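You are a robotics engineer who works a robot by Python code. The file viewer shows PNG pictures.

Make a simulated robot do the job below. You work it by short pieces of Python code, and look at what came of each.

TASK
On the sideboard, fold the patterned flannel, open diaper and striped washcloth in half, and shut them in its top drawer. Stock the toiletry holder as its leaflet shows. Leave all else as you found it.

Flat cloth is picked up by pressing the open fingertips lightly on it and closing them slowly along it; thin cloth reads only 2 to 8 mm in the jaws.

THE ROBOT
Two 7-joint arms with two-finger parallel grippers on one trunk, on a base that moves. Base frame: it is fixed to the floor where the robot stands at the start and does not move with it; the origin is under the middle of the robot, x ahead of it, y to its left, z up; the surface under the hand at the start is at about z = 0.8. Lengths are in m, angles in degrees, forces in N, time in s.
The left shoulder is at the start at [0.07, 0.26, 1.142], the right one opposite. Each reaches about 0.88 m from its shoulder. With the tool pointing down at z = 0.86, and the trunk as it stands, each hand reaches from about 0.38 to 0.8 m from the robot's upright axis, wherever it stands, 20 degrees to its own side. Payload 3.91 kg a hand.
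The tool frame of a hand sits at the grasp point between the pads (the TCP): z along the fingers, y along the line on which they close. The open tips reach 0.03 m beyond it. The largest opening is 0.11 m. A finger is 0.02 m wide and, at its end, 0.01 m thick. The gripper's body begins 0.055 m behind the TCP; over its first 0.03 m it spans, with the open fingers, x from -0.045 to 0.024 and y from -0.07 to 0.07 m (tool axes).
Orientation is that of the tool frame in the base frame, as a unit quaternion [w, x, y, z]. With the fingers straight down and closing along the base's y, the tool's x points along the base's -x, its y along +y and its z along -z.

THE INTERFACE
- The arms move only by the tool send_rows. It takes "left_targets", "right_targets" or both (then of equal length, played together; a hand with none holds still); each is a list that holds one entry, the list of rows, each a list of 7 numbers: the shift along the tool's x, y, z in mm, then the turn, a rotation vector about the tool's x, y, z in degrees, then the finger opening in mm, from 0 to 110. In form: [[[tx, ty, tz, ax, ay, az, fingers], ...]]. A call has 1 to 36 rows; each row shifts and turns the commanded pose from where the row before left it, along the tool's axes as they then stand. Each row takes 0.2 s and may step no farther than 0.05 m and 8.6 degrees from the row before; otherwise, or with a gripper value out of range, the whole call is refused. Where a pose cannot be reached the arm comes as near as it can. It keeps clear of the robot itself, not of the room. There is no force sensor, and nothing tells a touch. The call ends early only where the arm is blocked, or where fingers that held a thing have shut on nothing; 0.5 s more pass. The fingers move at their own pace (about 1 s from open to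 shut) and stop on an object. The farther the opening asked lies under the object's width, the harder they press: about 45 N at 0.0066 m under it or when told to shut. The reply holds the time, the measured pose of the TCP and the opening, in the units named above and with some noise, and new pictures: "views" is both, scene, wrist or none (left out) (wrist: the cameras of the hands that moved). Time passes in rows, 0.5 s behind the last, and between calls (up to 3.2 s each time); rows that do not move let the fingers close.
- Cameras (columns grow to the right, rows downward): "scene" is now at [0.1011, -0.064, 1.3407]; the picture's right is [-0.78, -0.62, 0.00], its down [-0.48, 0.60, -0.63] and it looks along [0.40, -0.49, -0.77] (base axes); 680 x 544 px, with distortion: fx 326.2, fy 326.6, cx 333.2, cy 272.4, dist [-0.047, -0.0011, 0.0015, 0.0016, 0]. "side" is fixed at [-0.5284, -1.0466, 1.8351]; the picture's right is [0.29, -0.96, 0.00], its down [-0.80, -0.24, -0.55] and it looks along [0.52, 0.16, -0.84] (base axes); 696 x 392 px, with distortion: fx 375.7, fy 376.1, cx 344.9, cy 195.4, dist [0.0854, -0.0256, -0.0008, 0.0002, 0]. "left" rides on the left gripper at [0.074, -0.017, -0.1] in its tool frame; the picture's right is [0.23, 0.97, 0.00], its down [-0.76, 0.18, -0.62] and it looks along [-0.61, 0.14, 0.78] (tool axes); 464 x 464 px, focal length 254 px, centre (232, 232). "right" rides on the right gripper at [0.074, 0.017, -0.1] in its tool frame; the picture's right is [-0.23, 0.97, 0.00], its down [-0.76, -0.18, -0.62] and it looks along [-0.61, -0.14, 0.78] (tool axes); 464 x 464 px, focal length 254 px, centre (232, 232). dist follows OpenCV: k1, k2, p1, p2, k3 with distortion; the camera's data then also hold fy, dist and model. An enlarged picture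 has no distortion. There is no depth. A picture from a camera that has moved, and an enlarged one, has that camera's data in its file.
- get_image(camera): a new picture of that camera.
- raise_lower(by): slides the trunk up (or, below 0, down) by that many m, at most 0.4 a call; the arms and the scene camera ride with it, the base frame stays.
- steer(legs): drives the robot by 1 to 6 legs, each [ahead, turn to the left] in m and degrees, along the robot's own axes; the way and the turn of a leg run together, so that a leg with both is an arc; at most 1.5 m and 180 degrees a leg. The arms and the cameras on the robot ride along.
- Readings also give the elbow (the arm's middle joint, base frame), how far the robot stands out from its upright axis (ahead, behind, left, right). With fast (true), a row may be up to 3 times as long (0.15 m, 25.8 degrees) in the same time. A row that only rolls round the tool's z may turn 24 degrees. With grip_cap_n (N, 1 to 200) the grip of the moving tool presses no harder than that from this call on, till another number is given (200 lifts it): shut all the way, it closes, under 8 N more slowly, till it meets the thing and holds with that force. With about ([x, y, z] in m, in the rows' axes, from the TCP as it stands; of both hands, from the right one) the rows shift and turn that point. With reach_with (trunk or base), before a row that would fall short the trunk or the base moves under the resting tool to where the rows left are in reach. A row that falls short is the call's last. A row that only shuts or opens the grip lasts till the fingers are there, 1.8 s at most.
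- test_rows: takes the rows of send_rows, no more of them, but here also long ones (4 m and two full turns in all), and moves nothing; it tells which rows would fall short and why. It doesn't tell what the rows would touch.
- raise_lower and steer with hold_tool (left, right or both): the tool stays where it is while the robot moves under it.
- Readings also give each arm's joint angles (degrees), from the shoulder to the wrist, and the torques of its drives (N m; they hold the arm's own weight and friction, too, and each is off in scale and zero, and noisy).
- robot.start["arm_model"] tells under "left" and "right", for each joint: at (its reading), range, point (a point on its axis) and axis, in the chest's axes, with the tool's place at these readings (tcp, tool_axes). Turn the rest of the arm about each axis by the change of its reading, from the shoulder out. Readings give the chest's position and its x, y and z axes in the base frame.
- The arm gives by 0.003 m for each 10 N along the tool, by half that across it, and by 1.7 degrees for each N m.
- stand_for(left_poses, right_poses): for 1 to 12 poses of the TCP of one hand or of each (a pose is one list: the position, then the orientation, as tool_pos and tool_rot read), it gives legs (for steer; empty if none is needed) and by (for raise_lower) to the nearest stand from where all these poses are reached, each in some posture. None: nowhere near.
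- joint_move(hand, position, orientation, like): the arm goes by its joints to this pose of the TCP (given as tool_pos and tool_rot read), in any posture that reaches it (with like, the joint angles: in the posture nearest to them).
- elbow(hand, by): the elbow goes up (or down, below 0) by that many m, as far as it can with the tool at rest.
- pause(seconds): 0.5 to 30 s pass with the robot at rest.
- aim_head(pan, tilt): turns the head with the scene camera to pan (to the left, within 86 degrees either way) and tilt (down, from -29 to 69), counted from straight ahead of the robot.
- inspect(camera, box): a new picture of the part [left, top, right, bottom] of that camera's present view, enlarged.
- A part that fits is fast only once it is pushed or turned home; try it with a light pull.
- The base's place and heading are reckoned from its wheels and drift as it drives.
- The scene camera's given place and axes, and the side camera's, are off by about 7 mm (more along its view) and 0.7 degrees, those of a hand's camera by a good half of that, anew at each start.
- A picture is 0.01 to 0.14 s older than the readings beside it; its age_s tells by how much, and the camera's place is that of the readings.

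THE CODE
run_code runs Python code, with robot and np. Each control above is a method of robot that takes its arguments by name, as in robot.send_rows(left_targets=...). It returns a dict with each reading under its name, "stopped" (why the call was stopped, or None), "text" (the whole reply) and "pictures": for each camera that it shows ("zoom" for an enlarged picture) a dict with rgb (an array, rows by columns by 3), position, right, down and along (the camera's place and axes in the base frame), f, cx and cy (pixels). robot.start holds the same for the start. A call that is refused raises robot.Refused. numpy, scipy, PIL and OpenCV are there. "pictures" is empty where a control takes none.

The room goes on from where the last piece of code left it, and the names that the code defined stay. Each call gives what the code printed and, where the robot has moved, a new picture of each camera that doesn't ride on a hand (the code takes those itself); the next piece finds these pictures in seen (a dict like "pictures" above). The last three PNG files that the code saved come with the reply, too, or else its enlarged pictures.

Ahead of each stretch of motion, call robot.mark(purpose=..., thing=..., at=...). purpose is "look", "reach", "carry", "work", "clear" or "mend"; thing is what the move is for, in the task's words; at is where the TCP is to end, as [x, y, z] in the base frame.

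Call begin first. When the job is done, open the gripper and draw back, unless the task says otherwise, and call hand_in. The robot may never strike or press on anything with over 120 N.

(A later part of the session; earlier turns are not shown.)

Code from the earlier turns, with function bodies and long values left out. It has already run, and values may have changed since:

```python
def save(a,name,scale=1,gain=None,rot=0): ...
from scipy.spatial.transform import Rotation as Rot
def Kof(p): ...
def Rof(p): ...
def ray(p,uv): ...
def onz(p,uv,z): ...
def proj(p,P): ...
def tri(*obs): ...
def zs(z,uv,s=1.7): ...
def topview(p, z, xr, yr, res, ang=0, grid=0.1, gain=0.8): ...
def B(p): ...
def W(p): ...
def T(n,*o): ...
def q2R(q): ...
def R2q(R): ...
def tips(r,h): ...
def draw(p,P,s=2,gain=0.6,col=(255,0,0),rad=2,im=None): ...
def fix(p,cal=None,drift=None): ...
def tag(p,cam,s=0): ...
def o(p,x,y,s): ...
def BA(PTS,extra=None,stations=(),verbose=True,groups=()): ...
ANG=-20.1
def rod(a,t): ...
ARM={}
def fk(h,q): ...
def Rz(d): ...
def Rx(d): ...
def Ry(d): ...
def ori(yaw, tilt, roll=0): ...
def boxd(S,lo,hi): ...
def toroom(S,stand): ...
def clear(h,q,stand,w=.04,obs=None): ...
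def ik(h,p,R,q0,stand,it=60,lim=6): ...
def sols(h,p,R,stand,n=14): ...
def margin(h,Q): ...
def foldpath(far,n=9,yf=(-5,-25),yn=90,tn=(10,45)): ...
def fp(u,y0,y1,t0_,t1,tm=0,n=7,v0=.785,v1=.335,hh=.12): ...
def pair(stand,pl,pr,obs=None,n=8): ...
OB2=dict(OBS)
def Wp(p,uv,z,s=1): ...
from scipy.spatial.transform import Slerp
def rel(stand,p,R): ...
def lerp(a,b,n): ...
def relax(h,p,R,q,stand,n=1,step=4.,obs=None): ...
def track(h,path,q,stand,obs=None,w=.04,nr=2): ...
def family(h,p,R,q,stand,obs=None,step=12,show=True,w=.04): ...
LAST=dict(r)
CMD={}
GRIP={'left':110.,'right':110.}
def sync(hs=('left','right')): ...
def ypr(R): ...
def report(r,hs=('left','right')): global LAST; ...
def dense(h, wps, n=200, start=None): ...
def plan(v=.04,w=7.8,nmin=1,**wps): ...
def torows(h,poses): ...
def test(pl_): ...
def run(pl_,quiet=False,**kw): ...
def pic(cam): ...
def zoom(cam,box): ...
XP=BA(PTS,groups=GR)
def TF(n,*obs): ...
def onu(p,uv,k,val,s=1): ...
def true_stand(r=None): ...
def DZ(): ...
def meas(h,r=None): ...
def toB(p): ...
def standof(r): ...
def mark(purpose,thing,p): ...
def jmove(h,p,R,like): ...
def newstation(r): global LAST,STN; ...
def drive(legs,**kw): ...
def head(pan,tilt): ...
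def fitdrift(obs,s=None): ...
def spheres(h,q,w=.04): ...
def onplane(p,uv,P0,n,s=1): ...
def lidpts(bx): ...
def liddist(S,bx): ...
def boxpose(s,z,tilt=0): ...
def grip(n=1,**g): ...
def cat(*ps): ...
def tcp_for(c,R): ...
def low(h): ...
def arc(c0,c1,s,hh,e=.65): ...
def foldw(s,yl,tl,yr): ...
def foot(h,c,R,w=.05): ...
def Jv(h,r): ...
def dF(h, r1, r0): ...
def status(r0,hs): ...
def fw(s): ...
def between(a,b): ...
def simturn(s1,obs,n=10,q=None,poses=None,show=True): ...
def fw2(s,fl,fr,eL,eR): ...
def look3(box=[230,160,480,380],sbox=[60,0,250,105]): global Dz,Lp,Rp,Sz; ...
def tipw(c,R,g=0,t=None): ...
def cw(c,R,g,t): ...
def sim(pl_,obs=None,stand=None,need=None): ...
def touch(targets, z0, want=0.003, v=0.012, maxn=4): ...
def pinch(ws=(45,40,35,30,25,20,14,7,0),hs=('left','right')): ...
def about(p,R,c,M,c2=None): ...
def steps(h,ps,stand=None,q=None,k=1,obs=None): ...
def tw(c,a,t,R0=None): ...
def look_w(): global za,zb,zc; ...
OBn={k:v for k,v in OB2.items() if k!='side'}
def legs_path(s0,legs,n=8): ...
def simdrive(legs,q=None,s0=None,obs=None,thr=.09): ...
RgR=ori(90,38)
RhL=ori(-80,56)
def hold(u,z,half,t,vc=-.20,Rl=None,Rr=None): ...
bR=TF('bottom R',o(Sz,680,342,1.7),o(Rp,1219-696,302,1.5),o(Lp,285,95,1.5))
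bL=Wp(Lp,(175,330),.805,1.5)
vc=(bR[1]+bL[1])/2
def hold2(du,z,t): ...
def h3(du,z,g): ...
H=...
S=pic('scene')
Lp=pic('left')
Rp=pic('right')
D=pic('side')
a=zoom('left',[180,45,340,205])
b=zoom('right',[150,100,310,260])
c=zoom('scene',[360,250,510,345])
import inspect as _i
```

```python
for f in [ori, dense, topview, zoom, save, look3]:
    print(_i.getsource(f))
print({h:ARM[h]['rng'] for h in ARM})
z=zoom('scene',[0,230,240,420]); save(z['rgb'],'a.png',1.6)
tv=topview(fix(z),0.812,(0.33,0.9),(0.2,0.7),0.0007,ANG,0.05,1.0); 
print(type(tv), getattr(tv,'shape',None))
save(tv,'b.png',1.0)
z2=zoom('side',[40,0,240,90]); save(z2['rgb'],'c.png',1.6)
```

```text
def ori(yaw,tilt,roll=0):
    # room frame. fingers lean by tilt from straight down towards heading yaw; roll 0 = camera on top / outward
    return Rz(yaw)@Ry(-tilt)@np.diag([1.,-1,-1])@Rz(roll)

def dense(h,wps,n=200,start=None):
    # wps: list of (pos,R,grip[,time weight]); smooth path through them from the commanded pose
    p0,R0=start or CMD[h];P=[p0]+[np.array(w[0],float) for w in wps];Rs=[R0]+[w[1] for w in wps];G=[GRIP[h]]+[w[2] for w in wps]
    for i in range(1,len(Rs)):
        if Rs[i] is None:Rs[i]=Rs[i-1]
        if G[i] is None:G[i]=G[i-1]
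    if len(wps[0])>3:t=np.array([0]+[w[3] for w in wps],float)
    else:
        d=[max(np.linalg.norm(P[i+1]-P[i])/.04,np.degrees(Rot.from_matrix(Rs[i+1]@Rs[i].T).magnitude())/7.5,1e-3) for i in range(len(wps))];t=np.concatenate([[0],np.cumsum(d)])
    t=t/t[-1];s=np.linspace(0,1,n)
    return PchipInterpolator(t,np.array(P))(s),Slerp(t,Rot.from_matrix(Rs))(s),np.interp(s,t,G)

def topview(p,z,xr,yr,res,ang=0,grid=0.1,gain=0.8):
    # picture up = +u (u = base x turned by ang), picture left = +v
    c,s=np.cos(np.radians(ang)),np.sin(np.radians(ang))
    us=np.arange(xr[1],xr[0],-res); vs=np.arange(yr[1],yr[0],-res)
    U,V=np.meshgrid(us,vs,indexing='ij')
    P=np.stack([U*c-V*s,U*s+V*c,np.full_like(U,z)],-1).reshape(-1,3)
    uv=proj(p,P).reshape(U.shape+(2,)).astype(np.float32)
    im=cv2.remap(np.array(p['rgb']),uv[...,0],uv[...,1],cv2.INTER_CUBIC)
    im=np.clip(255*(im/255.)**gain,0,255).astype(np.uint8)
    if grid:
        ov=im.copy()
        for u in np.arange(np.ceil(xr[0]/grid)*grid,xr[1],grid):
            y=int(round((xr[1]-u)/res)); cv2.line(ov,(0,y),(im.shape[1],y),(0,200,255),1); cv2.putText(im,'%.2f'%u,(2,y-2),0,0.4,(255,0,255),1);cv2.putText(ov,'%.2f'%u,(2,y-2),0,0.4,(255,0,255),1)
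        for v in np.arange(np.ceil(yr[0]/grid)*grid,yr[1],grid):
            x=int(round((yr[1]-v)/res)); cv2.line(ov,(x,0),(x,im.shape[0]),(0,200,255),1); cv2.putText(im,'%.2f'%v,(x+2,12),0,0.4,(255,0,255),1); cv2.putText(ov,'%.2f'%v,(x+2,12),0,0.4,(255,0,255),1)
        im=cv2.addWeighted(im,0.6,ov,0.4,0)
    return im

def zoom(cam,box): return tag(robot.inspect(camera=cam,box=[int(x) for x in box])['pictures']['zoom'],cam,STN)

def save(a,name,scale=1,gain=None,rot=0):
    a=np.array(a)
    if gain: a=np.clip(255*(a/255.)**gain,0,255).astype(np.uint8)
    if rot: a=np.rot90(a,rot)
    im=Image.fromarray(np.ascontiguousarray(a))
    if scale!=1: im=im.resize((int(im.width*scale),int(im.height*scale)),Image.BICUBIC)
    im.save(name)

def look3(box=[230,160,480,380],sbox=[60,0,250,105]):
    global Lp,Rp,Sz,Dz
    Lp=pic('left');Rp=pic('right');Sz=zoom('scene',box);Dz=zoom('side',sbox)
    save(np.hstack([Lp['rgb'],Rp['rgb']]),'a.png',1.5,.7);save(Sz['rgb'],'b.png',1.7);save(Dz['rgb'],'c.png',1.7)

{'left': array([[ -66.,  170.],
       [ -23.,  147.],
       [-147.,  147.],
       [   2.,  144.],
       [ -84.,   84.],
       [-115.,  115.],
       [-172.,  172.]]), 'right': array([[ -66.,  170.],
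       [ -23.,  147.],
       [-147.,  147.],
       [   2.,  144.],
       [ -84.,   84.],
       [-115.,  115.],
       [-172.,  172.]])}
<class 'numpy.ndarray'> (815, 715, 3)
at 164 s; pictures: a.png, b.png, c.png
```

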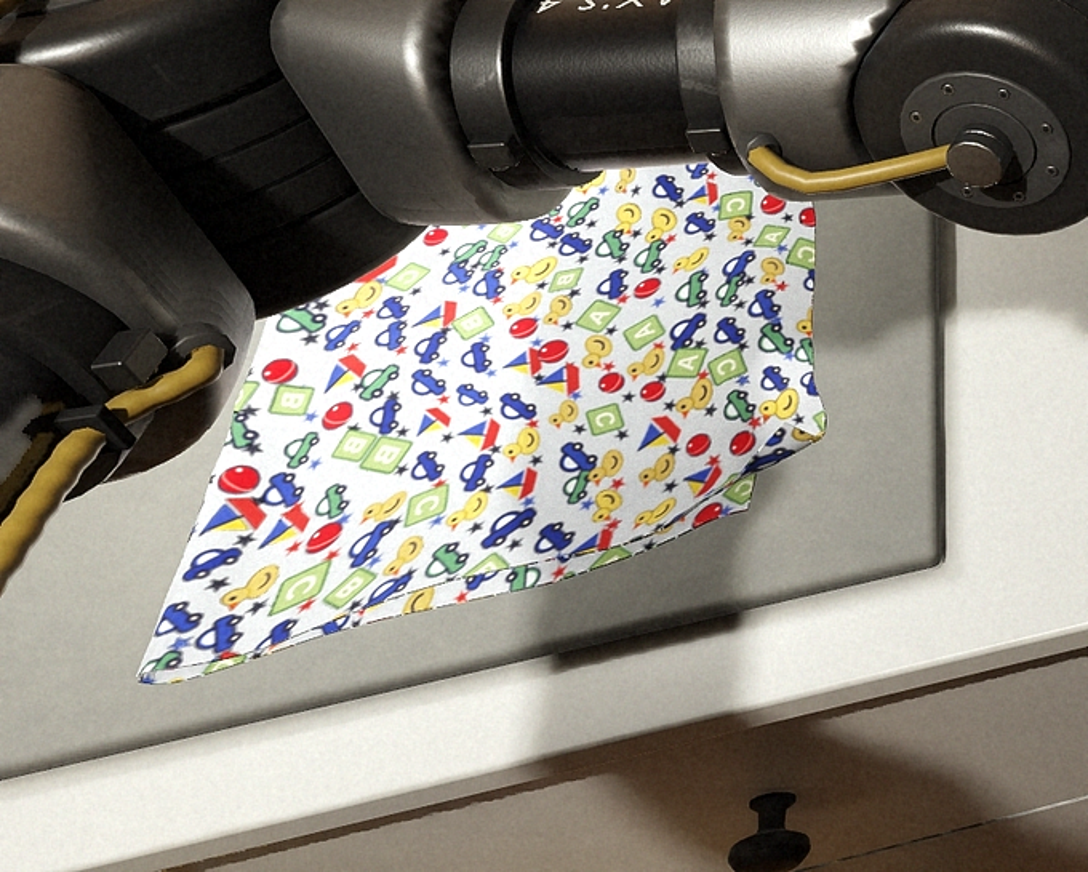

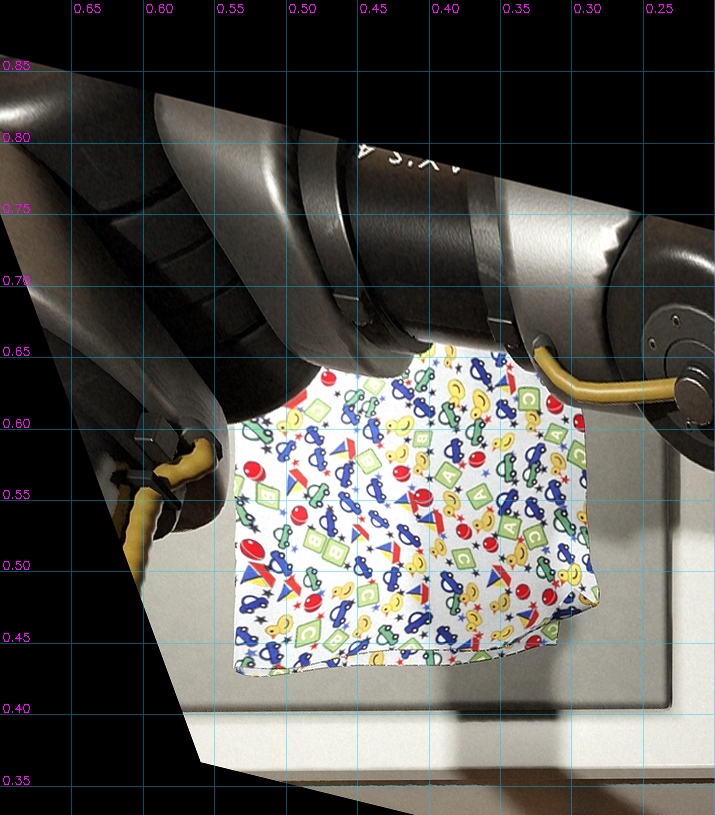

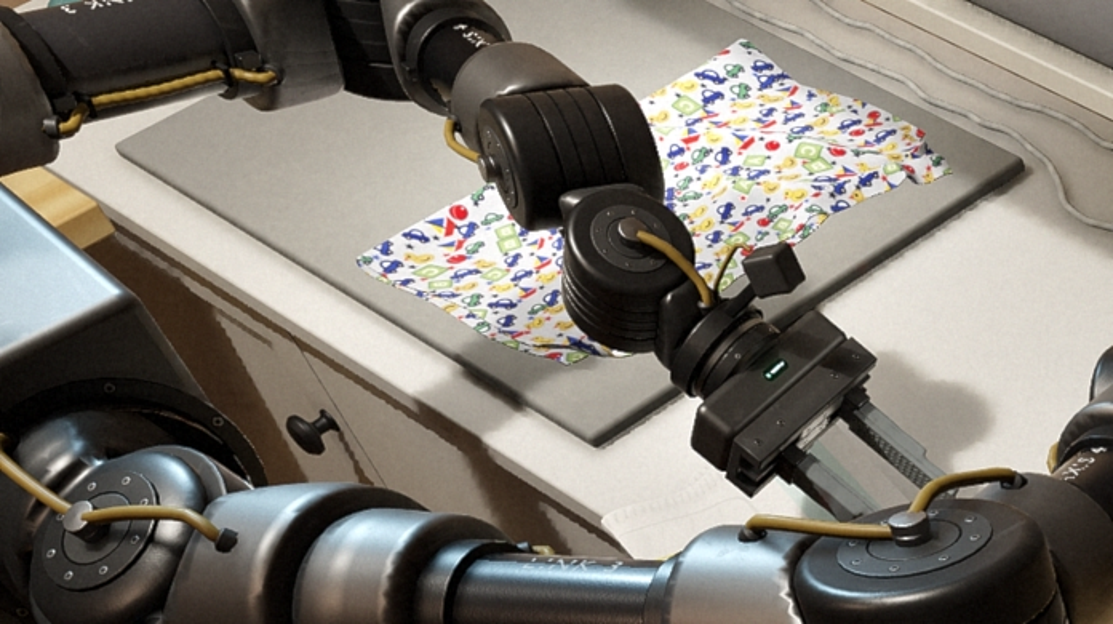

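```python
s0=standof(LAST);qL=np.array(LAST['left_joint angles']);qR=np.array(LAST['right_joint angles'])
KN=np.array([0.36,0.361,0.655])
print(XP['k1'],W(XP['k1']))
for st in [s0,[-0.13,0.11,s0[2],1.142]]:
  for yaw,tilt,roll in [(0,62,0),(-20,62,0),(-30,65,0),(0,45,180),(-20,50,90),(-20,60,-90),(0,75,0)]:
    R=ori(yaw,tilt,roll);p=KN-R[:,2]*.008
    wp=[(np.array([0.34,0.15,0.90]),Slerp([0,1],Rot.from_matrix([CMD['left'][1],R]))(.5).as_matrix(),50),(np.array([0.27,0.35,0.75]),R,50),(p-R[:,2]*.05,R,50),(p,R,50)]
    P=plan(left=wp)['left'];t=track('left',[x[:2] for x in P],qL,st,OB2,.05,nr=0)
    if t is None:print(st[0],yaw,tilt,roll,'approach fails');continue
    q=t[0][-1];out=[]
    for d in np.arange(0,.41,.04):
        q,e=ik('left',p-[d,0,0],R,q,st,25,lim=2);dd,S=clear('left',q,st,.03,OB2);dd.pop('side');n=min(dd,key=dd.get);out.append((round(d,2),round(e,3),n,round(dd[n],3),round(margin('left',q[None]))))
    print(st[0],yaw,tilt,roll,t[0][-1].round(),t[1],'\n   ',out[::2],q.round(),S[4,:3].round(2))
```

```text
[0.4637 0.2146 0.6548] [0.3617 0.3609 0.6548]
0.013547345084182214 0 62 0 approach fails
0.013547345084182214 -20 62 0 approach fails
0.013547345084182214 -30 65 0 approach fails
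0.013547345084182214 0 45 180 approach fails
0.013547345084182214 -20 50 90 approach fails
0.013547345084182214 -20 60 -90 approach fails
0.013547345084182214 0 75 0 approach fails
-0.13 0 62 0 approach fails
-0.13 -20 62 0 approach fails
-0.13 -30 65 0 [  19.   56.  -82.  102.   32.  -14. -130.] (0.011, 'side') 
    [(np.float64(0.0), np.float64(0.0), 'ltab', np.float64(0.051), 42), (np.float64(0.08), np.float64(0.0), 'ltab', np.float64(0.043), 32), (np.float64(0.16), np.float64(0.0), 'ltab', np.float64(0.039), 23), (np.float64(0.24), np.float64(0.0), 'ltab', np.float64(0.037), 16), (np.float64(0.32), np.float64(0.0), 'ltab', np.float64(0.039), 12), (np.float64(0.4), np.float64(0.0), 'ltab', np.float64(0.048), 7)] [ -28.   50.  -97.  107.   77.   14. -161.] [-0.14  0.64  0.91]
-0.13 0 45 180 approach fails
-0.13 -20 50 90 approach fails
-0.13 -20 60 -90 approach fails
-0.13 0 75 0 approach fails
at 164 s; pictures: none, as the robot has not moved
```

```python
def pulltest(h,st,R,q,dmax=.40,obs=OB2):
    p=KN-R[:,2]*.008;w=(9,'');m=99;Q=[]
    for d in np.arange(0,dmax+.01,.04):
        q,e=ik(h,p-[d,0,0],R,q,st,25,lim=2)
        if e>1.5e-3:return None
        dd,S=clear(h,q,st,.03,obs);dd.pop('side');n=min(dd,key=dd.get);w=min(w,(round(float(dd[n]),3),n));m=min(m,margin(h,q[None]));Q.append(q)
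    return w,round(m),Q[0].round(),Q[-1].round(),S[4,:3].round(2)
for st in [[s0[0],s0[1],s0[2],1.142],[s0[0],s0[1],s0[2],1.25],[s0[0],s0[1],30,1.142],[-0.13,0.11,-5,1.142],[-0.13,0.11,-5,1.2],[-0.13,0.11,25,1.142],[-0.2,0.1,15,1.142]]:
  print(np.round(st,2))
  for yaw,tilt,roll in [(0,62,0),(-25,65,0),(0,80,0)]:
    R=ori(yaw,tilt,roll);p=KN-R[:,2]*.008
    q,e=ik('left',p,R,np.array([19,56,-82,102,32,-14,-130.]),st,80,lim=2)
    if e>1e-3:print('  no',yaw,tilt);continue
    res=[pulltest('left',st,R,qq) for qq in family('left',p,R,q,st,show=False,step=20)]
    res=[r for r in res if r];res.sort(key=lambda r:-min(r[0][0]*400,r[1]))
    print('  ',yaw,tilt,len(res),res[:1])
```

```text
[ 0.01  0.1  -4.79  1.14]
   0 62 5 [((0.064, 'chest'), 2, array([ -34.,   25.,  -29.,  119.,   38.,  -20., -170.]), array([ -64.,   23.,  -57.,   88.,   78.,   31., -146.]), array([-0.2 ,  0.5 ,  0.97]))]
   -25 65 12 [((0.045, 'ltab'), 7, array([ -19.,   54.,  -56.,  115.,   39.,   -9., -151.]), array([ -59.,   36.,  -66.,   88.,   71.,   38., -154.]), array([-0.15,  0.57,  0.96]))]
   0 80 5 [((0.098, 'chest'), 2, array([ -35.,   19.,  -25.,  107.,   36.,    8., -167.]), array([ -64.,    5.,  -30.,   68.,   75.,   64., -129.]), array([-0.22,  0.4 ,  0.95]))]
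[ 0.01  0.1  -4.79  1.25]
   0 62 7 [((0.102, 'chest'), 10, array([ -25.,   25.,  -39.,   94.,   42.,   -8., -156.]), array([ -56.,    8.,  -37.,   60.,   64.,   45., -137.]), array([-0.19,  0.41,  1.02]))]
   -25 65 9 [((0.121, 'ltab'), 15, array([ -15.,   42.,  -57.,   90.,   36.,    4., -146.]), array([ -51.,   21.,  -53.,   56.,   66.,   49., -139.]), array([-0.15,  0.48,  1.01]))]
   0 80 6 [((0.04, 'chest'), 15, array([ -26.,   13.,  -26.,   79.,   36.,   24., -157.]), array([ -48.,   -6.,    0.,   38.,   40.,   89., -144.]), array([-0.16,  0.33,  0.97]))]
[ 0.01  0.1  30.    1.14]
   0 62 7 [((0.063, 'chest'), 2, array([   1.,   22.,  -56.,  107.,   21.,  -32., -166.]), array([ -24.,   54.,  -97.,  112.,   70.,   10., -165.]), array([-0.29,  0.56,  0.92]))]
   -25 65 10 [((0.038, 'ltab'), 9, array([  47.,   34., -118.,  101.,   32.,  -17., -131.]), array([   9.,   59., -134.,  110.,   66.,   15., -163.]), array([-0.2 ,  0.64,  0.93]))]
   0 80 6 [((0.099, 'chest'), 8, array([   6.,   25.,  -72.,   95.,   38.,   -6., -159.]), array([ -35.,   47.,  -78.,   96.,   67.,   34., -154.]), array([-0.32,  0.5 ,  0.91]))]
[-0.13  0.11 -5.    1.14]
   0 62 8 [((0.058, 'chest'), 2, array([ -15.,   19.,  -21.,  109.,   24.,  -31., -167.]), array([ -51.,   31.,  -62.,  110.,   73.,   12., -163.]), array([-0.28,  0.56,  0.92]))]
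   -25 65 12 [((0.034, 'ltab'), 9, array([   8.,   53.,  -66.,  104.,   29.,  -17., -136.]), array([ -39.,   47.,  -80.,  108.,   71.,   16., -162.]), array([-0.19,  0.63,  0.92]))]
   0 80 6 [((0.095, 'chest'), 7, array([ -13.,   23.,  -34.,   97.,   40.,   -5., -161.]), array([ -57.,   19.,  -42.,   95.,   62.,   39., -155.]), array([-0.32,  0.49,  0.92]))]
[-0.13  0.11 -5.    1.2 ]
   0 62 9 [((0.102, 'chest'), 12, array([  -4.,   30.,  -48.,   95.,   41.,  -27., -150.]), array([ -47.,   27.,  -60.,   96.,   71.,   13., -154.]), array([-0.27,  0.53,  0.95]))]
   -25 65 11 [((0.073, 'ltab'), 15, array([   7.,   47.,  -67.,   91.,   30.,   -9., -135.]), array([ -36.,   42.,  -78.,   94.,   69.,   18., -153.]), array([-0.19,  0.61,  0.95]))]
   0 80 8 [((0.107, 'chest'), 14, array([ -10.,   19.,  -34.,   83.,   39.,    4., -156.]), array([ -51.,   12.,  -37.,   79.,   62.,   44., -147.]), array([-0.31,  0.45,  0.94]))]
[-0.13  0.11 25.    1.14]
   0 62 9 [((0.044, 'chest'), 2, array([   7.,    6.,  -40.,   89.,   10.,  -31., -170.]), array([  -0.,   43., -115.,  119.,   82.,  -10., -170.]), array([-0.29,  0.59,  0.85]))]
   -25 65 9 [((0.025, 'ltab'), 10, array([  52.,   25., -112.,   83.,   23.,  -15., -116.]), array([  19.,   53., -130.,  117.,   62.,   -1., -162.]), array([-0.24,  0.66,  0.9 ]))]
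   0 80 8 [((0.083, 'chest'), 10, array([  23.,   15.,  -80.,   77.,   42.,  -13., -145.]), array([ -14.,   41.,  -95.,  104.,   74.,   14., -160.]), array([-0.34,  0.55,  0.85]))]
[-0.2   0.1  15.    1.14]
   0 62 9 [((0.065, 'chest'), 2, array([  12.,   10.,  -36.,   85.,   11.,  -31., -163.]), array([ -13.,   43.,  -90.,  119.,   73.,  -12., -170.]), array([-0.33,  0.58,  0.85]))]
   -25 65 9 [((0.029, 'ltab'), 12, array([  46.,   31.,  -96.,   79.,   16.,  -12., -118.]), array([   7.,   55., -110.,  117.,   59.,   -3., -160.]), array([-0.26,  0.66,  0.9 ]))]
   0 80 8 [((0.09, 'chest'), 9, array([  19.,   16.,  -63.,   73.,   36.,  -10., -147.]), array([ -23.,   38.,  -75.,  105.,   66.,   14., -162.]), array([-0.37,  0.54,  0.85]))]
at 164 s; pictures: none, as the robot has not moved
```

```python
def best(h,p,R,st,obs=OBn,q0=None,w=.05):
    out=[]
    for q in (sols(h,p,R,st,5)[:2] if q0 is None else [q0]):
        for qq in family(h,p,R,q,st,show=False,step=20):
            d,S=clear(h,qq,st,w,obs);d.pop('sidelow',0);d['surf']=boxd(S[:12],*OB2['side']).min();n=min(d,key=d.get);m=margin(h,qq[None])
            out.append((round(float(min(d[n]*400,m)),1),n,round(float(d[n]),3),round(m),qq.round(),S[4,:3].round(2)))
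    out.sort(key=lambda x:-x[0]);return out[0] if out else None
for st in [[0.014,0.098,35,1.142],[0.014,0.098,50,1.142],[0.05,0.125,35,1.142],[0.05,0.125,50,1.142],[0.05,0.125,50,1.2]]:
    print(st)
    for yaw,tilt in [(45,60),(30,60),(15,60),(30,68)]:
        R=ori(yaw,tilt);print('  R',yaw,tilt,best('right',tcp_for([.765,.51,.813],R),R,st))
    for yaw,tilt in [(0,30),(0,50),(20,40),(-20,40)]:
        R=ori(yaw,tilt);print('  L',yaw,tilt,best('left',tcp_for([.465,.515,.813],R),R,st))
```

```text
[0.014, 0.098, 35, 1.142]
  R 45 60 (25.8, 'surf', 0.064, 28, array([  56.,    5.,  -48.,   50.,   -9.,  -37., -131.]), array([0.5 , 0.1 , 0.95]))
  R 30 60 (25.8, 'surf', 0.064, 27, array([ 66.,   4., -75.,  45.,  -9., -47., -96.]), array([0.5 , 0.13, 1.  ]))
  R 15 60 (15.1, 'surf', 0.064, 15, array([ 68.,  -8., -75.,  27.,  -4., -53., -93.]), array([0.46, 0.19, 1.01]))
  R 30 68 (15.0, 'surf', 0.038, 27, array([ 72.,   4., -99.,  47.,  -5., -46., -76.]), array([0.51, 0.13, 1.02]))
  L 0 30 (34.1, 'surf', 0.141, 34, array([  91.,   23., -107.,   98.,  -50.,  -19.,  -55.]), array([0.15, 0.66, 1.14]))
  L 0 50 (35.6, 'lbox', 0.097, 36, array([ 75.,  35., -96., 108., -29., -39., -78.]), array([0.07, 0.69, 1.05]))
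  L 20 40 (31.0, 'surf', 0.123, 31, array([  95.,   17., -116.,  105.,  -50.,  -39.,  -24.]), array([0.18, 0.63, 1.16]))
  L -20 40 (41.7, 'surf', 0.123, 42, array([  87.,   32., -105.,   99.,  -34.,  -12.,  -85.]), array([0.1 , 0.69, 1.11]))
[0.014, 0.098, 50, 1.142]
  R 45 60 (24.5, 'surf', 0.061, 54, array([  49.,   31.,  -49.,   75.,  -12.,  -47., -114.]), array([0.56, 0.08, 0.94]))
  R 30 60 (25.8, 'surf', 0.064, 50, array([  54.,   27.,  -60.,   72.,   -3.,  -61., -105.]), array([0.56, 0.11, 0.95]))
  R 15 60 (25.8, 'surf', 0.064, 42, array([ 59.,  21., -67.,  64.,   1., -73., -97.]), array([0.55, 0.16, 0.96]))
  R 30 68 (15.0, 'surf', 0.038, 53, array([ 60.,  30., -80.,  73.,   9., -60., -97.]), array([0.58, 0.11, 0.98]))
  L 0 30 (26.1, 'chest', 0.134, 26, array([ 85.,   3., -96.,  77., -54., -15., -70.]), array([0.11, 0.6 , 1.11]))
  L 0 50 (38.0, 'surf', 0.109, 38, array([ 74.,  15., -93.,  92., -31., -30., -85.]), array([0.04, 0.64, 1.04]))
  L 20 40 (26.7, 'surf', 0.123, 27, array([ 78.,   4., -89.,  86., -57., -41., -53.]), array([0.1 , 0.6 , 1.06]))
  L -20 40 (33.7, 'surf', 0.123, 34, array([  76.,   11.,  -85.,   78.,  -49.,   -9., -102.]), array([0.06, 0.63, 1.05]))
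[0.05, 0.125, 35, 1.142]
  R 45 60 (24.7, 'surf', 0.062, 36, array([  54.,   13.,  -57.,   67.,  -10.,  -45., -119.]), array([0.55, 0.08, 0.94]))
  R 30 60 (25.8, 'surf', 0.064, 33, array([  59.,   10.,  -70.,   63.,   -3.,  -58., -105.]), array([0.55, 0.11, 0.96]))
  R 15 60 (25.4, 'surf', 0.064, 25, array([ 63.,   2., -75.,  53.,  -2., -69., -93.]), array([0.53, 0.16, 0.98]))
  R 30 68 (15.0, 'surf', 0.038, 34, array([  61.,   11.,  -83.,   64.,   10.,  -57., -103.]), array([0.55, 0.11, 0.96]))
  L 0 30 (30.4, 'surf', 0.141, 30, array([  98.,   22., -117.,  108.,  -45.,  -23.,  -44.]), array([0.19, 0.68, 1.18]))
  L 0 50 (26.8, 'lbox', 0.091, 27, array([  77.,   36., -102.,  117.,  -27.,  -46.,  -73.]), array([0.1 , 0.72, 1.06]))
  L 20 40 (26.9, 'surf', 0.123, 27, array([  95.,   16., -116.,  114.,  -57.,  -44.,  -13.]), array([0.22, 0.66, 1.16]))
  L -20 40 (35.9, 'lbox', 0.09, 36, array([ 76.,  36., -89., 108., -46., -21., -86.]), array([0.11, 0.72, 1.06]))
[0.05, 0.125, 50, 1.142]
  R 45 60 (22.1, 'surf', 0.055, 57, array([  46.,   35.,  -51.,   87.,  -11.,  -53., -110.]), array([0.6 , 0.07, 0.93]))
  R 30 60 (24.1, 'surf', 0.06, 47, array([  51.,   31.,  -61.,   84.,    0.,  -68., -105.]), array([0.6 , 0.11, 0.94]))
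  R 15 60 (24.7, 'shelf', 0.062, 34, array([ 57.,  26., -69.,  77.,  -2., -81., -91.]), array([0.59, 0.15, 0.96]))
  R 30 68 (13.4, 'shelf', 0.033, 47, array([ 61.,  34., -87.,  84.,  13., -68., -95.]), array([0.62, 0.11, 0.98]))
  L 0 30 (27.6, 'chest', 0.139, 28, array([  92.,    5., -108.,   91.,  -48.,  -16.,  -57.]), array([0.14, 0.64, 1.15]))
  L 0 50 (39.4, 'surf', 0.109, 39, array([  81.,   16., -104.,  103.,  -26.,  -35.,  -76.]), array([0.07, 0.68, 1.07]))
  L 20 40 (26.9, 'surf', 0.123, 27, array([  85.,    4., -101.,   98.,  -57.,  -41.,  -36.]), array([0.14, 0.63, 1.1 ]))
  L -20 40 (37.8, 'lbox', 0.114, 38, array([ 77.,  15., -90.,  91., -46., -13., -94.]), array([0.08, 0.67, 1.06]))
[0.05, 0.125, 50, 1.2]
  R 45 60 (24.5, 'surf', 0.061, 48, array([  38.,   30.,  -46.,   80.,   -1.,  -47., -124.]), array([0.57, 0.08, 0.95]))
  R 30 60 (21.4, 'surf', 0.054, 50, array([  44.,   27.,  -60.,   77.,   15.,  -61., -118.]), array([0.57, 0.11, 0.96]))
  R 15 60 (19.8, 'surf', 0.05, 41, array([  50.,   21.,  -70.,   68.,   24.,  -74., -112.]), array([0.56, 0.16, 0.98]))
  R 30 68 (9.5, 'surf', 0.024, 51, array([  48.,   28.,  -76.,   75.,   30.,  -58., -116.]), array([0.58, 0.12, 0.97]))
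  L 0 30 (28.3, 'chest', 0.137, 28, array([  81.,    5., -103.,   86.,  -48.,  -22.,  -67.]), array([0.13, 0.64, 1.14]))
  L 0 50 (40.5, 'surf', 0.109, 40, array([ 67.,  17., -96.,  97., -23., -36., -92.]), array([0.05, 0.66, 1.05]))
  L 20 40 (29.3, 'surf', 0.123, 29, array([ 72.,   6., -95.,  93., -52., -48., -52.]), array([0.12, 0.63, 1.08]))
  L -20 40 None
at 164 s; pictures: none, as the robot has not moved
```

```python
def simfrom(st,start,q,wps,obs=OB2,show=False,skip=(),**kw):
    # start: hand->(p,R,grip); q: hand->joints ; returns plan, end joints
    C0=dict(CMD);G0=dict(GRIP)
    try:
        for h in start:CMD[h]=start[h][:2];GRIP[h]=start[h][2]
        P=plan(**wps,**kw)
    finally:
        CMD.update(C0);GRIP.update(G0)
    ob={k:v for k,v in obs.items() if k not in skip};out={};SS={}
    for h,ps in P.items():
        t=track(h,[x[:2] for x in ps],q[h],st,ob,w=max(x[2] for x in ps)/1000,nr=0)
        if t is None:
            print('  ',h,'IK fails');
            if show:steps(h,ps,st,q[h],2,ob)
            return None
        out[h]=t[0][-1];SS[h]=t[2];print('  ',h,len(ps),t[0][-1].round(),t[1],'m',round(margin(h,t[0])),'elb',t[2][-1][4,:3].round(2))
    if len(SS)==2:print('   between',between(SS['left'],SS['right']))
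    return P,out
for zt in (1.2,1.23,1.26):
  st=[s0[0],s0[1],s0[2],zt];dz=np.array([0,0,zt-s0[3]])
  for yaw,tilt in [(-25,65),(-15,68),(-35,68)]:
    R=ori(yaw,tilt);p=KN-R[:,2]*.008
    print(zt,yaw,tilt)
    wp=[(np.array([0.40,0.17,0.90]),ori(-55,52),55),(np.array([0.30,0.33,0.80]),ori(yaw-5,tilt-5),55),(p-R[:,2]*.06,R,55),(p,R,55)]
    r=simfrom(st,{'left':(CMD['left'][0]+dz,CMD['left'][1],40)},{'left':qL},dict(left=wp))
    if r:print('     ',pulltest('left',st,R,r[1]['left']))
```

```text
1.2 -25 65
   left IK fails
1.2 -15 68
   left IK fails
1.2 -35 68
   left IK fails
1.23 -25 65
   left 19 [  -5.   48.  -76.   93.   49.   -2. -140.] (0.015, 'side') m 2 elb [0.11 0.61 0.95]
      ((0.102, 'lbox'), 2, array([  -5.,   48.,  -76.,   93.,   49.,   -2., -140.]), array([ -46.,   25.,  -72.,   56.,   82.,   36., -132.]), array([-0.13,  0.5 ,  0.98]))
1.23 -15 68
   left IK fails
1.23 -35 68
   left 19 [  -1.   50.  -82.   89.   46.    8. -138.] (0.006, 'side') m 4 elb [0.13 0.62 0.96]
      ((0.095, 'lbox'), 2, array([  -1.,   50.,  -82.,   89.,   46.,    8., -138.]), array([ -43.,   27.,  -76.,   53.,   82.,   41., -132.]), array([-0.12,  0.52,  0.97]))
1.26 -25 65
   left 19 [  -0.   44.  -85.   84.   54.   -1. -134.] (0.015, 'side') m 8 elb [0.13 0.59 0.97]
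      ((0.111, 'chest'), 2, array([  -0.,   44.,  -85.,   84.,   54.,   -1., -134.]), array([ -44.,   17.,  -64.,   41.,   82.,   44., -123.]), array([-0.14,  0.46,  0.99]))
1.26 -15 68
   left 19 [  -5.   39.  -80.   82.   61.   -3. -135.] (0.024, 'side') m 2 elb [0.1  0.57 0.95]
      ((0.071, 'chest'), 2, array([  -5.,   39.,  -80.,   82.,   61.,   -3., -135.]), array([ -46.,    5.,  -37.,   33.,   78.,   63., -119.]), array([-0.15,  0.39,  0.98]))
1.26 -35 68
   left 19 [   3.   46.  -88.   80.   50.   10. -132.] (0.006, 'side') m 9 elb [0.14 0.6  0.98]
      ((0.111, 'chest'), 2, array([   3.,   46.,  -88.,   80.,   50.,   10., -132.]), array([ -43.,   18.,  -63.,   35.,   81.,   54., -123.]), array([-0.13,  0.46,  0.98]))
at 164 s; pictures: none, as the robot has not moved
```

```python
for st in [[s0[0],s0[1],45,1.142],[s0[0],s0[1],45,1.2],[s0[0],s0[1],52,1.2]]:
  print(np.round(st,2))
  for yaw,tilt in [(0,65),(-20,65),(0,80),(-15,80)]:
    R=ori(yaw,tilt);p=KN-R[:,2]*.008
    q,e=ik('left',p,R,np.array([30,26,-92,95,32,-14,-140.]),st,80,lim=2)
    if e>1e-3:print('  no',yaw,tilt);continue
    res=[pulltest('left',st,R,qq,.38) for qq in family('left',p,R,q,st,show=False,step=15)]
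    res=[r for r in res if r];res.sort(key=lambda r:-min(r[0][0]*400,r[1]))
    print('  ',yaw,tilt,len(res))
    for r in res[:3]:print('        ',r)
```

```text
[ 0.01  0.1  45.    1.14]
   0 65 10
         ((0.069, 'chest'), 9, array([  41.,   17., -115.,   95.,   41.,  -36., -134.]), array([  17.,   49., -134.,  116.,   73.,   -2., -163.]), array([-0.27,  0.56,  0.88]))
         ((0.069, 'chest'), 8, array([  35.,   18., -104.,   96.,   35.,  -33., -140.]), array([  10.,   53., -122.,  117.,   64.,   -0., -164.]), array([-0.3 ,  0.55,  0.89]))
         ((0.069, 'chest'), 6, array([  28.,   19.,  -94.,   96.,   29.,  -31., -146.]), array([   2.,   55., -109.,  117.,   56.,    1., -165.]), array([-0.33,  0.54,  0.9 ]))
   -20 65 11
         ((0.063, 'ltab'), 11, array([  46.,   22., -109.,   93.,   17.,  -16., -130.]), array([  24.,   59., -125.,  116.,   41.,    7., -161.]), array([-0.29,  0.6 ,  0.94]))
         ((0.072, 'ltab'), 9, array([  40.,   23.,  -99.,   94.,   10.,  -15., -135.]), array([  15.,   62., -112.,  117.,   34.,    7., -163.]), array([-0.32,  0.59,  0.94]))
         ((0.059, 'ltab'), 9, array([  51.,   20., -119.,   93.,   24.,  -17., -125.]), array([  31.,   56., -138.,  116.,   50.,    5., -160.]), array([-0.26,  0.61,  0.93]))
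   0 80 10
         ((0.093, 'chest'), 13, array([  23.,   17.,  -94.,   86.,   40.,   -9., -148.]), array([  -1.,   51., -107.,  104.,   63.,   20., -157.]), array([-0.33,  0.52,  0.88]))
         ((0.091, 'chest'), 13, array([  29.,   16., -105.,   85.,   47.,  -13., -143.]), array([   6.,   49., -120.,  103.,   71.,   17., -155.]), array([-0.3 ,  0.53,  0.87]))
         ((0.092, 'chest'), 10, array([  18.,   17.,  -84.,   87.,   32.,   -7., -154.]), array([  -9.,   52.,  -94.,  105.,   54.,   23., -160.]), array([-0.35,  0.5 ,  0.89]))
   -15 80 10
         ((0.086, 'ltab'), 17, array([  36.,   20., -108.,   85.,   35.,   -2., -136.]), array([  15.,   54., -123.,  104.,   56.,   24., -155.]), array([-0.29,  0.57,  0.9 ]))
         ((0.1, 'ltab'), 15, array([  31.,   21.,  -97.,   86.,   27.,    0., -141.]), array([   8.,   56., -110.,  105.,   48.,   26., -157.]), array([-0.32,  0.56,  0.91]))
         ((0.104, 'chest'), 12, array([  26.,   22.,  -87.,   86.,   19.,    2., -146.]), array([  -0.,   57.,  -97.,  105.,   39.,   27., -160.]), array([-0.34,  0.54,  0.91]))
[ 0.01  0.1  45.    1.2 ]
   0 65 10
         ((0.087, 'chest'), 17, array([  31.,   15., -105.,   83.,   35.,  -24., -136.]), array([   9.,   47., -121.,  102.,   65.,    2., -154.]), array([-0.29,  0.54,  0.92]))
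         ((0.086, 'chest'), 14, array([  26.,   16.,  -95.,   83.,   30.,  -21., -143.]), array([   1.,   50., -108.,  103.,   56.,    5., -157.]), array([-0.31,  0.52,  0.93]))
         ((0.085, 'chest'), 12, array([  20.,   16.,  -84.,   84.,   24.,  -19., -149.]), array([  -7.,   51.,  -94.,  104.,   48.,    7., -160.]), array([-0.34,  0.5 ,  0.94]))
   -20 65 10
         ((0.099, 'ltab'), 17, array([  41.,   18., -110.,   80.,   20.,   -8., -130.]), array([  21.,   53., -125.,  103.,   45.,   10., -155.]), array([-0.27,  0.59,  0.96]))
         ((0.107, 'ltab'), 14, array([  36.,   19., -100.,   81.,   13.,   -6., -136.]), array([  14.,   55., -112.,  103.,   37.,   12., -158.]), array([-0.3 ,  0.57,  0.96]))
         ((0.108, 'chest'), 11, array([  31.,   20.,  -90.,   81.,    6.,   -6., -142.]), array([   6.,   57.,  -99.,  104.,   29.,   13., -161.]), array([-0.32,  0.56,  0.97]))
   0 80 10
         ((0.07, 'chest'), 20, array([  21.,   13.,  -94.,   71.,   40.,    0., -143.]), array([  -3.,   44., -103.,   88.,   64.,   24., -148.]), array([-0.31,  0.49,  0.91]))
         ((0.07, 'chest'), 17, array([  16.,   13.,  -84.,   72.,   33.,    4., -150.]), array([ -10.,   45.,  -91.,   90.,   55.,   27., -152.]), array([-0.33,  0.47,  0.92]))
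         ((0.068, 'chest'), 12, array([  12.,   12.,  -74.,   73.,   25.,    6., -156.]), array([ -17.,   45.,  -78.,   91.,   44.,   30., -157.]), array([-0.35,  0.45,  0.92]))
   -15 80 9
         ((0.087, 'chest'), 23, array([  32.,   15., -107.,   69.,   36.,    7., -132.]), array([  11.,   47., -119.,   88.,   61.,   27., -146.]), array([-0.28,  0.54,  0.92]))
         ((0.089, 'chest'), 22, array([  28.,   16.,  -98.,   70.,   29.,   10., -139.]), array([   5.,   49., -107.,   89.,   51.,   31., -150.]), array([-0.3 ,  0.53,  0.93]))
         ((0.089, 'chest'), 17, array([  23.,   17.,  -88.,   71.,   21.,   12., -145.]), array([  -2.,   50.,  -95.,   91.,   41.,   33., -154.]), array([-0.32,  0.52,  0.93]))
[ 0.01  0.1  52.    1.2 ]
   0 65 9
         ((0.065, 'chest'), 18, array([  33.,   10., -107.,   78.,   29.,  -22., -134.]), array([  16.,   47., -123.,  104.,   57.,    1., -154.]), array([-0.32,  0.52,  0.93]))
         ((0.063, 'chest'), 15, array([  28.,   11.,  -96.,   79.,   24.,  -19., -142.]), array([   8.,   50., -109.,  104.,   48.,    3., -157.]), array([-0.34,  0.5 ,  0.93]))
         ((0.061, 'chest'), 12, array([  22.,   11.,  -86.,   79.,   18.,  -17., -149.]), array([  -0.,   51.,  -95.,  105.,   39.,    5., -160.]), array([-0.37,  0.48,  0.94]))
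   -20 65 10
         ((0.089, 'chest'), 18, array([  43.,   12., -111.,   75.,   16.,   -4., -129.]), array([  29.,   51., -127.,  103.,   37.,   10., -154.]), array([-0.3 ,  0.57,  0.96]))
         ((0.086, 'chest'), 15, array([  38.,   13., -101.,   75.,    9.,   -3., -136.]), array([  21.,   53., -114.,  104.,   28.,   12., -157.]), array([-0.33,  0.55,  0.96]))
         ((0.082, 'chest'), 12, array([  33.,   13.,  -91.,   76.,    1.,   -3., -142.]), array([  13.,   55., -100.,  104.,   20.,   13., -160.]), array([-0.35,  0.53,  0.96]))
   0 80 10
         ((0.047, 'chest'), 21, array([  23.,    8.,  -96.,   67.,   35.,    3., -142.]), array([   3.,   45., -106.,   90.,   56.,   23., -150.]), array([-0.34,  0.47,  0.91]))
         ((0.044, 'chest'), 18, array([  27.,    7., -106.,   65.,   42.,   -1., -136.]), array([  10.,   42., -119.,   88.,   66.,   19., -146.]), array([-0.31,  0.49,  0.9 ]))
         ((0.047, 'chest'), 16, array([  18.,    8.,  -86.,   68.,   28.,    6., -149.]), array([  -3.,   46.,  -93.,   92.,   46.,   26., -154.]), array([-0.36,  0.45,  0.91]))
   -15 80 9
         ((0.062, 'chest'), 25, array([  33.,    9., -109.,   64.,   32.,   11., -131.]), array([  19.,   46., -122.,   89.,   53.,   27., -146.]), array([-0.3 ,  0.53,  0.93]))
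         ((0.063, 'chest'), 21, array([  30.,   10.,  -99.,   65.,   24.,   13., -138.]), array([  12.,   48., -110.,   90.,   43.,   30., -151.]), array([-0.33,  0.51,  0.93]))
         ((0.062, 'chest'), 17, array([  26.,   11.,  -90.,   66.,   16.,   15., -145.]), array([   6.,   50.,  -97.,   91.,   33.,   32., -155.]), array([-0.35,  0.5 ,  0.93]))
at 164 s; pictures: none, as the robot has not moved
```

```python
for pc,yaw,tilt in [((.52,-.33,.89),25,62),((.52,-.33,.89),40,62),((.50,-.30,.89),45,62),((.54,-.28,.89),30,62)]:
    p,R=rel(s0,pc,ori(yaw,tilt));print(pc,yaw,tilt,p)
    r=simfrom(s0,{}, {'right':qR},dict(right=[(p,R,50)]))
    if r:
        print('   between',between([toroom(spheres('left',qL),s0)],[toroom(spheres('right',r[1]['right']),s0)]))
        simdrive([[0,50]],q=r[1],thr=.1)
```

```text
(0.52, -0.33, 0.89) 25 62 [ 0.5042 -0.2738  0.89  ]
   right 11 [  85.   75. -119.  127.    6.  -29.  -99.] (0.083, 'holder') m 17 elb [ 0.15 -0.53  1.12]
   between 0.139
end [ 0.014  0.098 45.213  1.142] {('left', 'shelf'): 0.064, ('left', 'heap'): 0.077, ('right', 'side'): 0.083, ('right', 'shelf'): -0.055, ('right', 'planter'): -0.043, ('right', 'holder'): 0.085}
(0.52, -0.33, 0.89) 40 62 [ 0.5042 -0.2738  0.89  ]
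   right 9 [  87.   76. -117.  120.   -1.   -7. -103.] (0.076, 'holder') m 24 elb [ 0.15 -0.54  1.12]
   between 0.164
end [ 0.014  0.098 45.213  1.142] {('left', 'shelf'): 0.064, ('left', 'heap'): 0.077, ('right', 'side'): 0.083, ('right', 'shelf'): -0.051, ('right', 'tab'): 0.096, ('right', 'planter'): -0.039, ('right', 'holder'): 0.076}
(0.5, -0.3, 0.89) 45 62 [ 0.4868 -0.2422  0.89  ]
   right 9 [  86.   76. -117.  123.   -1.   -7. -106.] (0.083, 'side') m 21 elb [ 0.15 -0.53  1.12]
   between 0.141
end [ 0.014  0.098 45.213  1.142] {('left', 'shelf'): 0.064, ('left', 'heap'): 0.077, ('right', 'side'): 0.083, ('right', 'shelf'): -0.054, ('right', 'planter'): -0.042, ('right', 'holder'): 0.098}
(0.54, -0.28, 0.89) 30 62 [ 0.5283 -0.2256  0.89  ]
   right 10 [  83.   68. -115.  125.    3.  -29.  -98.] (0.083, 'side') m 19 elb [ 0.2  -0.52  1.11]
   between 0.102
end [ 0.014  0.098 45.213  1.142] {('left', 'shelf'): 0.064, ('left', 'heap'): 0.077, ('right', 'side'): 0.083, ('right', 'shelf'): -0.073, ('right', 'planter'): -0.061}
at 164 s; pictures: none, as the robot has not moved
```

```python
def jsim(h,q0,q1,st,obs=OB2,n=15,other=None):
    w=(9,'');zs=[];SS=[]
    for t in np.linspace(0,1,n):
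        q=q0+(q1-q0)*t;d,S=clear(h,q,st,.05,obs);k=min(d,key=d.get);w=min(w,(round(float(d[k]),3),k));SS.append(S);zs.append(fk(h,q)[0][2]+st[3])
    o_='left' if h=='right' else 'right'
    print('   jsim',w,'zmin',round(min(zs),3),'between',between(SS,[toroom(spheres(o_,np.array(LAST[o_+'_joint angles']) if other is None else other),st)]*n))
for pc,yaw,tilt in [((.53,-.33,.90),35,62),((.55,-.30,.895),30,64)]:
    p,R=rel(s0,pc,ori(yaw,tilt));print(pc,yaw,tilt,p)
    for q in family('right',p,R,np.array([87,76,-117,120,-1,-7,-103.]),s0,show=False,step=14):
        e=toroom(fk('right',q)[2][3][None],s0)[0]
        if e[2]<1.04:
            print(q.round(),e.round(2),round(margin('right',q[None])));simdrive([[0,50]],q={'right':q},thr=.07);jsim('right',qR,q,s0)
```

```text
(0.53, -0.33, 0.9) 35 62 [ 0.5142 -0.2746  0.9   ]
[  16.   34.   18.  119.  -81.  -22. -113.] [ 0.15 -0.39  0.85] 3
end [ 0.014  0.098 45.213  1.142] {('left', 'shelf'): 0.064, ('right', 'side'): -0.022, ('right', 'shelf'): 0.014, ('right', 'tab'): -0.016, ('right', 'planter'): 0.02, ('right', 'holder'): -0.01}
   jsim (-0.024, 'holder') zmin 0.9 between 0.063
[  13.   41.   11.  120.  -71.  -20. -112.] [ 0.14 -0.42  0.87] 13
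end [ 0.014  0.098 45.213  1.142] {('left', 'shelf'): 0.064, ('right', 'side'): -0.001, ('right', 'shelf'): 0.012, ('right', 'tab'): 0.004, ('right', 'planter'): 0.018, ('right', 'holder'): -0.028}
   jsim (-0.013, 'holder') zmin 0.9 between 0.071
[  12.   47.    4.  120.  -62.  -18. -110.] [ 0.12 -0.45  0.9 ] 22
end [ 0.014  0.098 45.213  1.142] {('left', 'shelf'): 0.064, ('right', 'side'): 0.025, ('right', 'shelf'): 0.011, ('right', 'tab'): 0.03, ('right', 'planter'): 0.017, ('right', 'holder'): -0.012}
   jsim (0.015, 'holder') zmin 0.898 between 0.084
[  12.   54.   -3.  121.  -52.  -17. -109.] [ 0.11 -0.48  0.93] 23
end [ 0.014  0.098 45.213  1.142] {('left', 'shelf'): 0.064, ('right', 'side'): 0.054, ('right', 'shelf'): 0.01, ('right', 'tab'): 0.059, ('right', 'planter'): 0.016, ('right', 'holder'): 0.014}
   jsim (0.043, 'holder') zmin 0.89 between 0.099
[  14.   60.  -12.  121.  -43.  -16. -107.] [ 0.11 -0.5   0.96] 23
end [ 0.014  0.098 45.213  1.142] {('left', 'shelf'): 0.064, ('right', 'shelf'): 0.009, ('right', 'planter'): 0.016, ('right', 'holder'): 0.045}
   jsim (0.071, 'holder') zmin 0.884 between 0.116
[  17.   65.  -21.  121.  -35.  -15. -106.] [ 0.11 -0.51  0.99] 23
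end [ 0.014  0.098 45.213  1.142] {('left', 'shelf'): 0.064, ('right', 'shelf'): 0.008, ('right', 'planter'): 0.015}
   jsim (0.082, 'side') zmin 0.878 between 0.13
[  22.   69.  -31.  121.  -29.  -15. -105.] [ 0.11 -0.52  1.02] 23
end [ 0.014  0.098 45.213  1.142] {('left', 'shelf'): 0.064, ('right', 'shelf'): 0.008, ('right', 'planter'): 0.015}
   jsim (0.078, 'side') zmin 0.875 between 0.141
[  29.   72.  -42.  122.  -24.  -14. -104.] [ 0.12 -0.53  1.04] 22
end [ 0.014  0.098 45.213  1.142] {('left', 'shelf'): 0.064, ('right', 'shelf'): 0.002, ('right', 'planter'): 0.013}
   jsim (0.076, 'side') zmin 0.873 between 0.149
(0.55, -0.3, 0.895) 30 64 [ 0.5366 -0.2464  0.895 ]
[  17.   25.   18.  120.  -82.  -32. -114.] [ 0.18 -0.34  0.83] 2
end [ 0.014  0.098 45.213  1.142] {('left', 'shelf'): 0.064, ('right', 'side'): -0.049, ('right', 'shelf'): 0.037, ('right', 'tab'): -0.006, ('right', 'planter'): 0.046, ('right', 'holder'): 0.025}
   jsim (-0.006, 'tab') zmin 0.895 between 0.037
[  16.   31.   11.  120.  -72.  -31. -113.] [ 0.16 -0.38  0.84] 12
end [ 0.014  0.098 45.213  1.142] {('left', 'shelf'): 0.064, ('right', 'side'): -0.034, ('right', 'shelf'): 0.035, ('right', 'tab'): -0.021, ('right', 'planter'): 0.045, ('right', 'holder'): 0.0}
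   jsim (-0.021, 'tab') zmin 0.895 between 0.039
[  15.   38.    4.  121.  -63.  -29. -112.] [ 0.15 -0.41  0.86] 21
end [ 0.014  0.098 45.213  1.142] {('left', 'shelf'): 0.064, ('right', 'side'): -0.013, ('right', 'shelf'): 0.034, ('right', 'tab'): -0.008, ('right', 'planter'): 0.043, ('right', 'holder'): -0.022}
   jsim (-0.022, 'holder') zmin 0.895 between 0.048
[  15.   45.   -4.  121.  -54.  -28. -110.] [ 0.14 -0.44  0.89] 23
end [ 0.014  0.098 45.213  1.142] {('left', 'shelf'): 0.064, ('right', 'side'): 0.013, ('right', 'shelf'): 0.032, ('right', 'tab'): 0.018, ('right', 'planter'): 0.042, ('right', 'holder'): -0.023}
   jsim (-0.002, 'holder') zmin 0.891 between 0.063
[  16.   51.  -12.  122.  -45.  -27. -109.] [ 0.13 -0.46  0.92] 22
end [ 0.014  0.098 45.213  1.142] {('left', 'shelf'): 0.064, ('right', 'side'): 0.042, ('right', 'shelf'): 0.031, ('right', 'tab'): 0.047, ('right', 'planter'): 0.041, ('right', 'holder'): 0.002}
   jsim (0.025, 'holder') zmin 0.884 between 0.08
[  19.   57.  -21.  122.  -37.  -26. -107.] [ 0.13 -0.48  0.95] 22
end [ 0.014  0.098 45.213  1.142] {('left', 'shelf'): 0.064, ('right', 'shelf'): 0.03, ('right', 'planter'): 0.04, ('right', 'holder'): 0.031}
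   jsim (0.05, 'holder') zmin 0.878 between 0.097
[  24.   61.  -31.  122.  -30.  -25. -106.] [ 0.14 -0.5   0.97] 22
end [ 0.014  0.098 45.213  1.142] {('left', 'shelf'): 0.064, ('right', 'shelf'): 0.029, ('right', 'planter'): 0.039, ('right', 'holder'): 0.058}
   jsim (0.073, 'holder') zmin 0.874 between 0.108
[  30.   65.  -41.  122.  -23.  -25. -105.] [ 0.14 -0.51  1.  ] 22
end [ 0.014  0.098 45.213  1.142] {('left', 'shelf'): 0.064, ('right', 'shelf'): 0.028, ('right', 'planter'): 0.039}
   jsim (0.072, 'side') zmin 0.871 between 0.116
[  36.   68.  -52.  122.  -18.  -25. -104.] [ 0.15 -0.52  1.02] 22
end [ 0.014  0.098 45.213  1.142] {('left', 'shelf'): 0.064, ('right', 'shelf'): 0.01, ('right', 'planter'): 0.021}
   jsim (0.071, 'side') zmin 0.87 between 0.121
[  44.   69.  -63.  122.  -14.  -25. -103.] [ 0.15 -0.52  1.04] 22
end [ 0.014  0.098 45.213  1.142] {('left', 'shelf'): 0.064, ('right', 'shelf'): -0.009, ('right', 'planter'): 0.001}
   jsim (0.07, 'side') zmin 0.869 between 0.123
at 164 s; pictures: none, as the robot has not moved
```

```python
for pc,yaw,tilt in [((.57,-.28,.905),15,70)]:
    p,R=rel(s0,pc,ori(yaw,tilt));print(pc,yaw,tilt,p)
    FAM=family('right',p,R,np.array([24,61,-31,122,-30,-25,-106.]),s0,show=False,step=12)
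    for i,q in enumerate(FAM):
        e=toroom(fk('right',q)[2][3][None],s0)[0]
        if .93<e[2]<1.04:
            print(i,q.round(),e.round(2),round(margin('right',q[None])));simdrive([[0,52]],q={'right':q},thr=.09);jsim('right',qR,q,s0)
```

```text
(0.57, -0.28, 0.905) 15 70 [ 0.5582 -0.2281  0.905 ]
9 [  25.   54.  -39.  125.  -10.  -47. -114.] [ 0.16 -0.47  0.94] 19
end [ 0.014  0.098 47.213  1.142] {('left', 'shelf'): 0.064, ('left', 'heap'): 0.077, ('right', 'side'): 0.061, ('right', 'shelf'): 0.047, ('right', 'tab'): 0.066, ('right', 'planter'): 0.055, ('right', 'holder'): 0.021}
   jsim (0.03, 'holder') zmin 0.873 between 0.067
10 [  30.   57.  -48.  125.   -5.  -47. -113.] [ 0.17 -0.48  0.96] 19
end [ 0.014  0.098 47.213  1.142] {('left', 'shelf'): 0.064, ('left', 'heap'): 0.077, ('right', 'side'): 0.083, ('right', 'shelf'): 0.047, ('right', 'tab'): 0.088, ('right', 'planter'): 0.055, ('right', 'holder'): 0.043}
   jsim (0.048, 'holder') zmin 0.872 between 0.075
11 [  36.   60.  -57.  125.   -0.  -47. -112.] [ 0.17 -0.49  0.98] 19
end [ 0.014  0.098 47.213  1.142] {('left', 'shelf'): 0.064, ('left', 'heap'): 0.077, ('right', 'side'): 0.087, ('right', 'shelf'): 0.046, ('right', 'planter'): 0.055, ('right', 'holder'): 0.063}
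   jsim (0.064, 'side') zmin 0.871 between 0.081
12 [  42.   61.  -66.  125.    4.  -47. -111.] [ 0.18 -0.5   1.  ] 19
end [ 0.014  0.098 47.213  1.142] {('left', 'shelf'): 0.064, ('left', 'heap'): 0.077, ('right', 'side'): 0.087, ('right', 'shelf'): 0.026, ('right', 'planter'): 0.034, ('right', 'holder'): 0.082}
   jsim (0.064, 'side') zmin 0.871 between 0.085
13 [  48.   62.  -75.  125.    8.  -47. -110.] [ 0.19 -0.5   1.01] 19
end [ 0.014  0.098 47.213  1.142] {('left', 'shelf'): 0.064, ('left', 'heap'): 0.077, ('right', 'side'): 0.087, ('right', 'shelf'): 0.007, ('right', 'planter'): 0.015}
   jsim (0.064, 'side') zmin 0.871 between 0.087
14 [  55.   63.  -84.  125.   12.  -47. -109.] [ 0.2  -0.5   1.03] 19
end [ 0.014  0.098 47.213  1.142] {('left', 'shelf'): 0.064, ('left', 'heap'): 0.077, ('right', 'side'): 0.087, ('right', 'shelf'): -0.01, ('right', 'planter'): -0.003}
   jsim (0.064, 'side') zmin 0.871 between 0.088
at 164 s; pictures: none, as the robot has not moved
```

```python
p,R=rel(s0,(.57,-.28,.905),ori(15,70))
mark('reach','top drawer',KN)
jmove('right',p,R,FAM[11])
e=simdrive([[0,48]],thr=.09)
qq=np.array(LAST['right_joint angles']);assert abs(qq-FAM[11]).max()<8
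S=drive([[0,48]]);save(S['rgb'],'s.png',1.6)
```

```text
t 166.8 stopped None stand [ 0.013  0.098 -4.787  1.141]
  right [ 0.5583 -0.2282  0.9043] [10.3 70.1  0.1] err [ 0.1 -0.1 -0.7] 0.1 grip 0.0397 
     q [  34.8   59.7  -55.6  125.5   -0.2  -46.7 -112. ] elb [ 0.15 -0.49  0.98] holder 0.065 
     tq [13.18, 9.47, 8.01, 4.22, 1.58, 0.26, 0.03]
end [ 0.013  0.098 43.213  1.141] {('left', 'shelf'): 0.064, ('left', 'heap'): 0.077, ('right', 'side'): 0.086, ('right', 'shelf'): 0.048, ('right', 'planter'): 0.055, ('right', 'holder'): 0.061}
t 169.5 stopped None stand [ 0.014  0.098 44.313  1.141]
  left [0.4348 0.2998 0.9034] [-31.5  56.1  -0.1] err [0. 0. 0.] 0.0 grip 0.0401 
     q [ 77.1  10.8 -92.3 111.1 -31.6 -28.  -87.8] elb [0.1  0.62 1.06] side 0.105 
     tq [20.69, -0.24, 9.58, 2.44, 1.66, -0.01, -0.03]
  right [0.6186 0.2932 0.9049] [59.1 70.2  0.1] err [0. 0. 0.] 0.0 grip 0.0397 
     q [  34.9   59.7  -55.6  125.5   -0.3  -46.7 -111.9] elb [ 0.54 -0.17  0.98] shelf 0.048 
     tq [13.24, 10.02, 8.13, 3.64, 1.47, 0.42, 0.07]
at 170 s; pictures: scene, side, s.png
```

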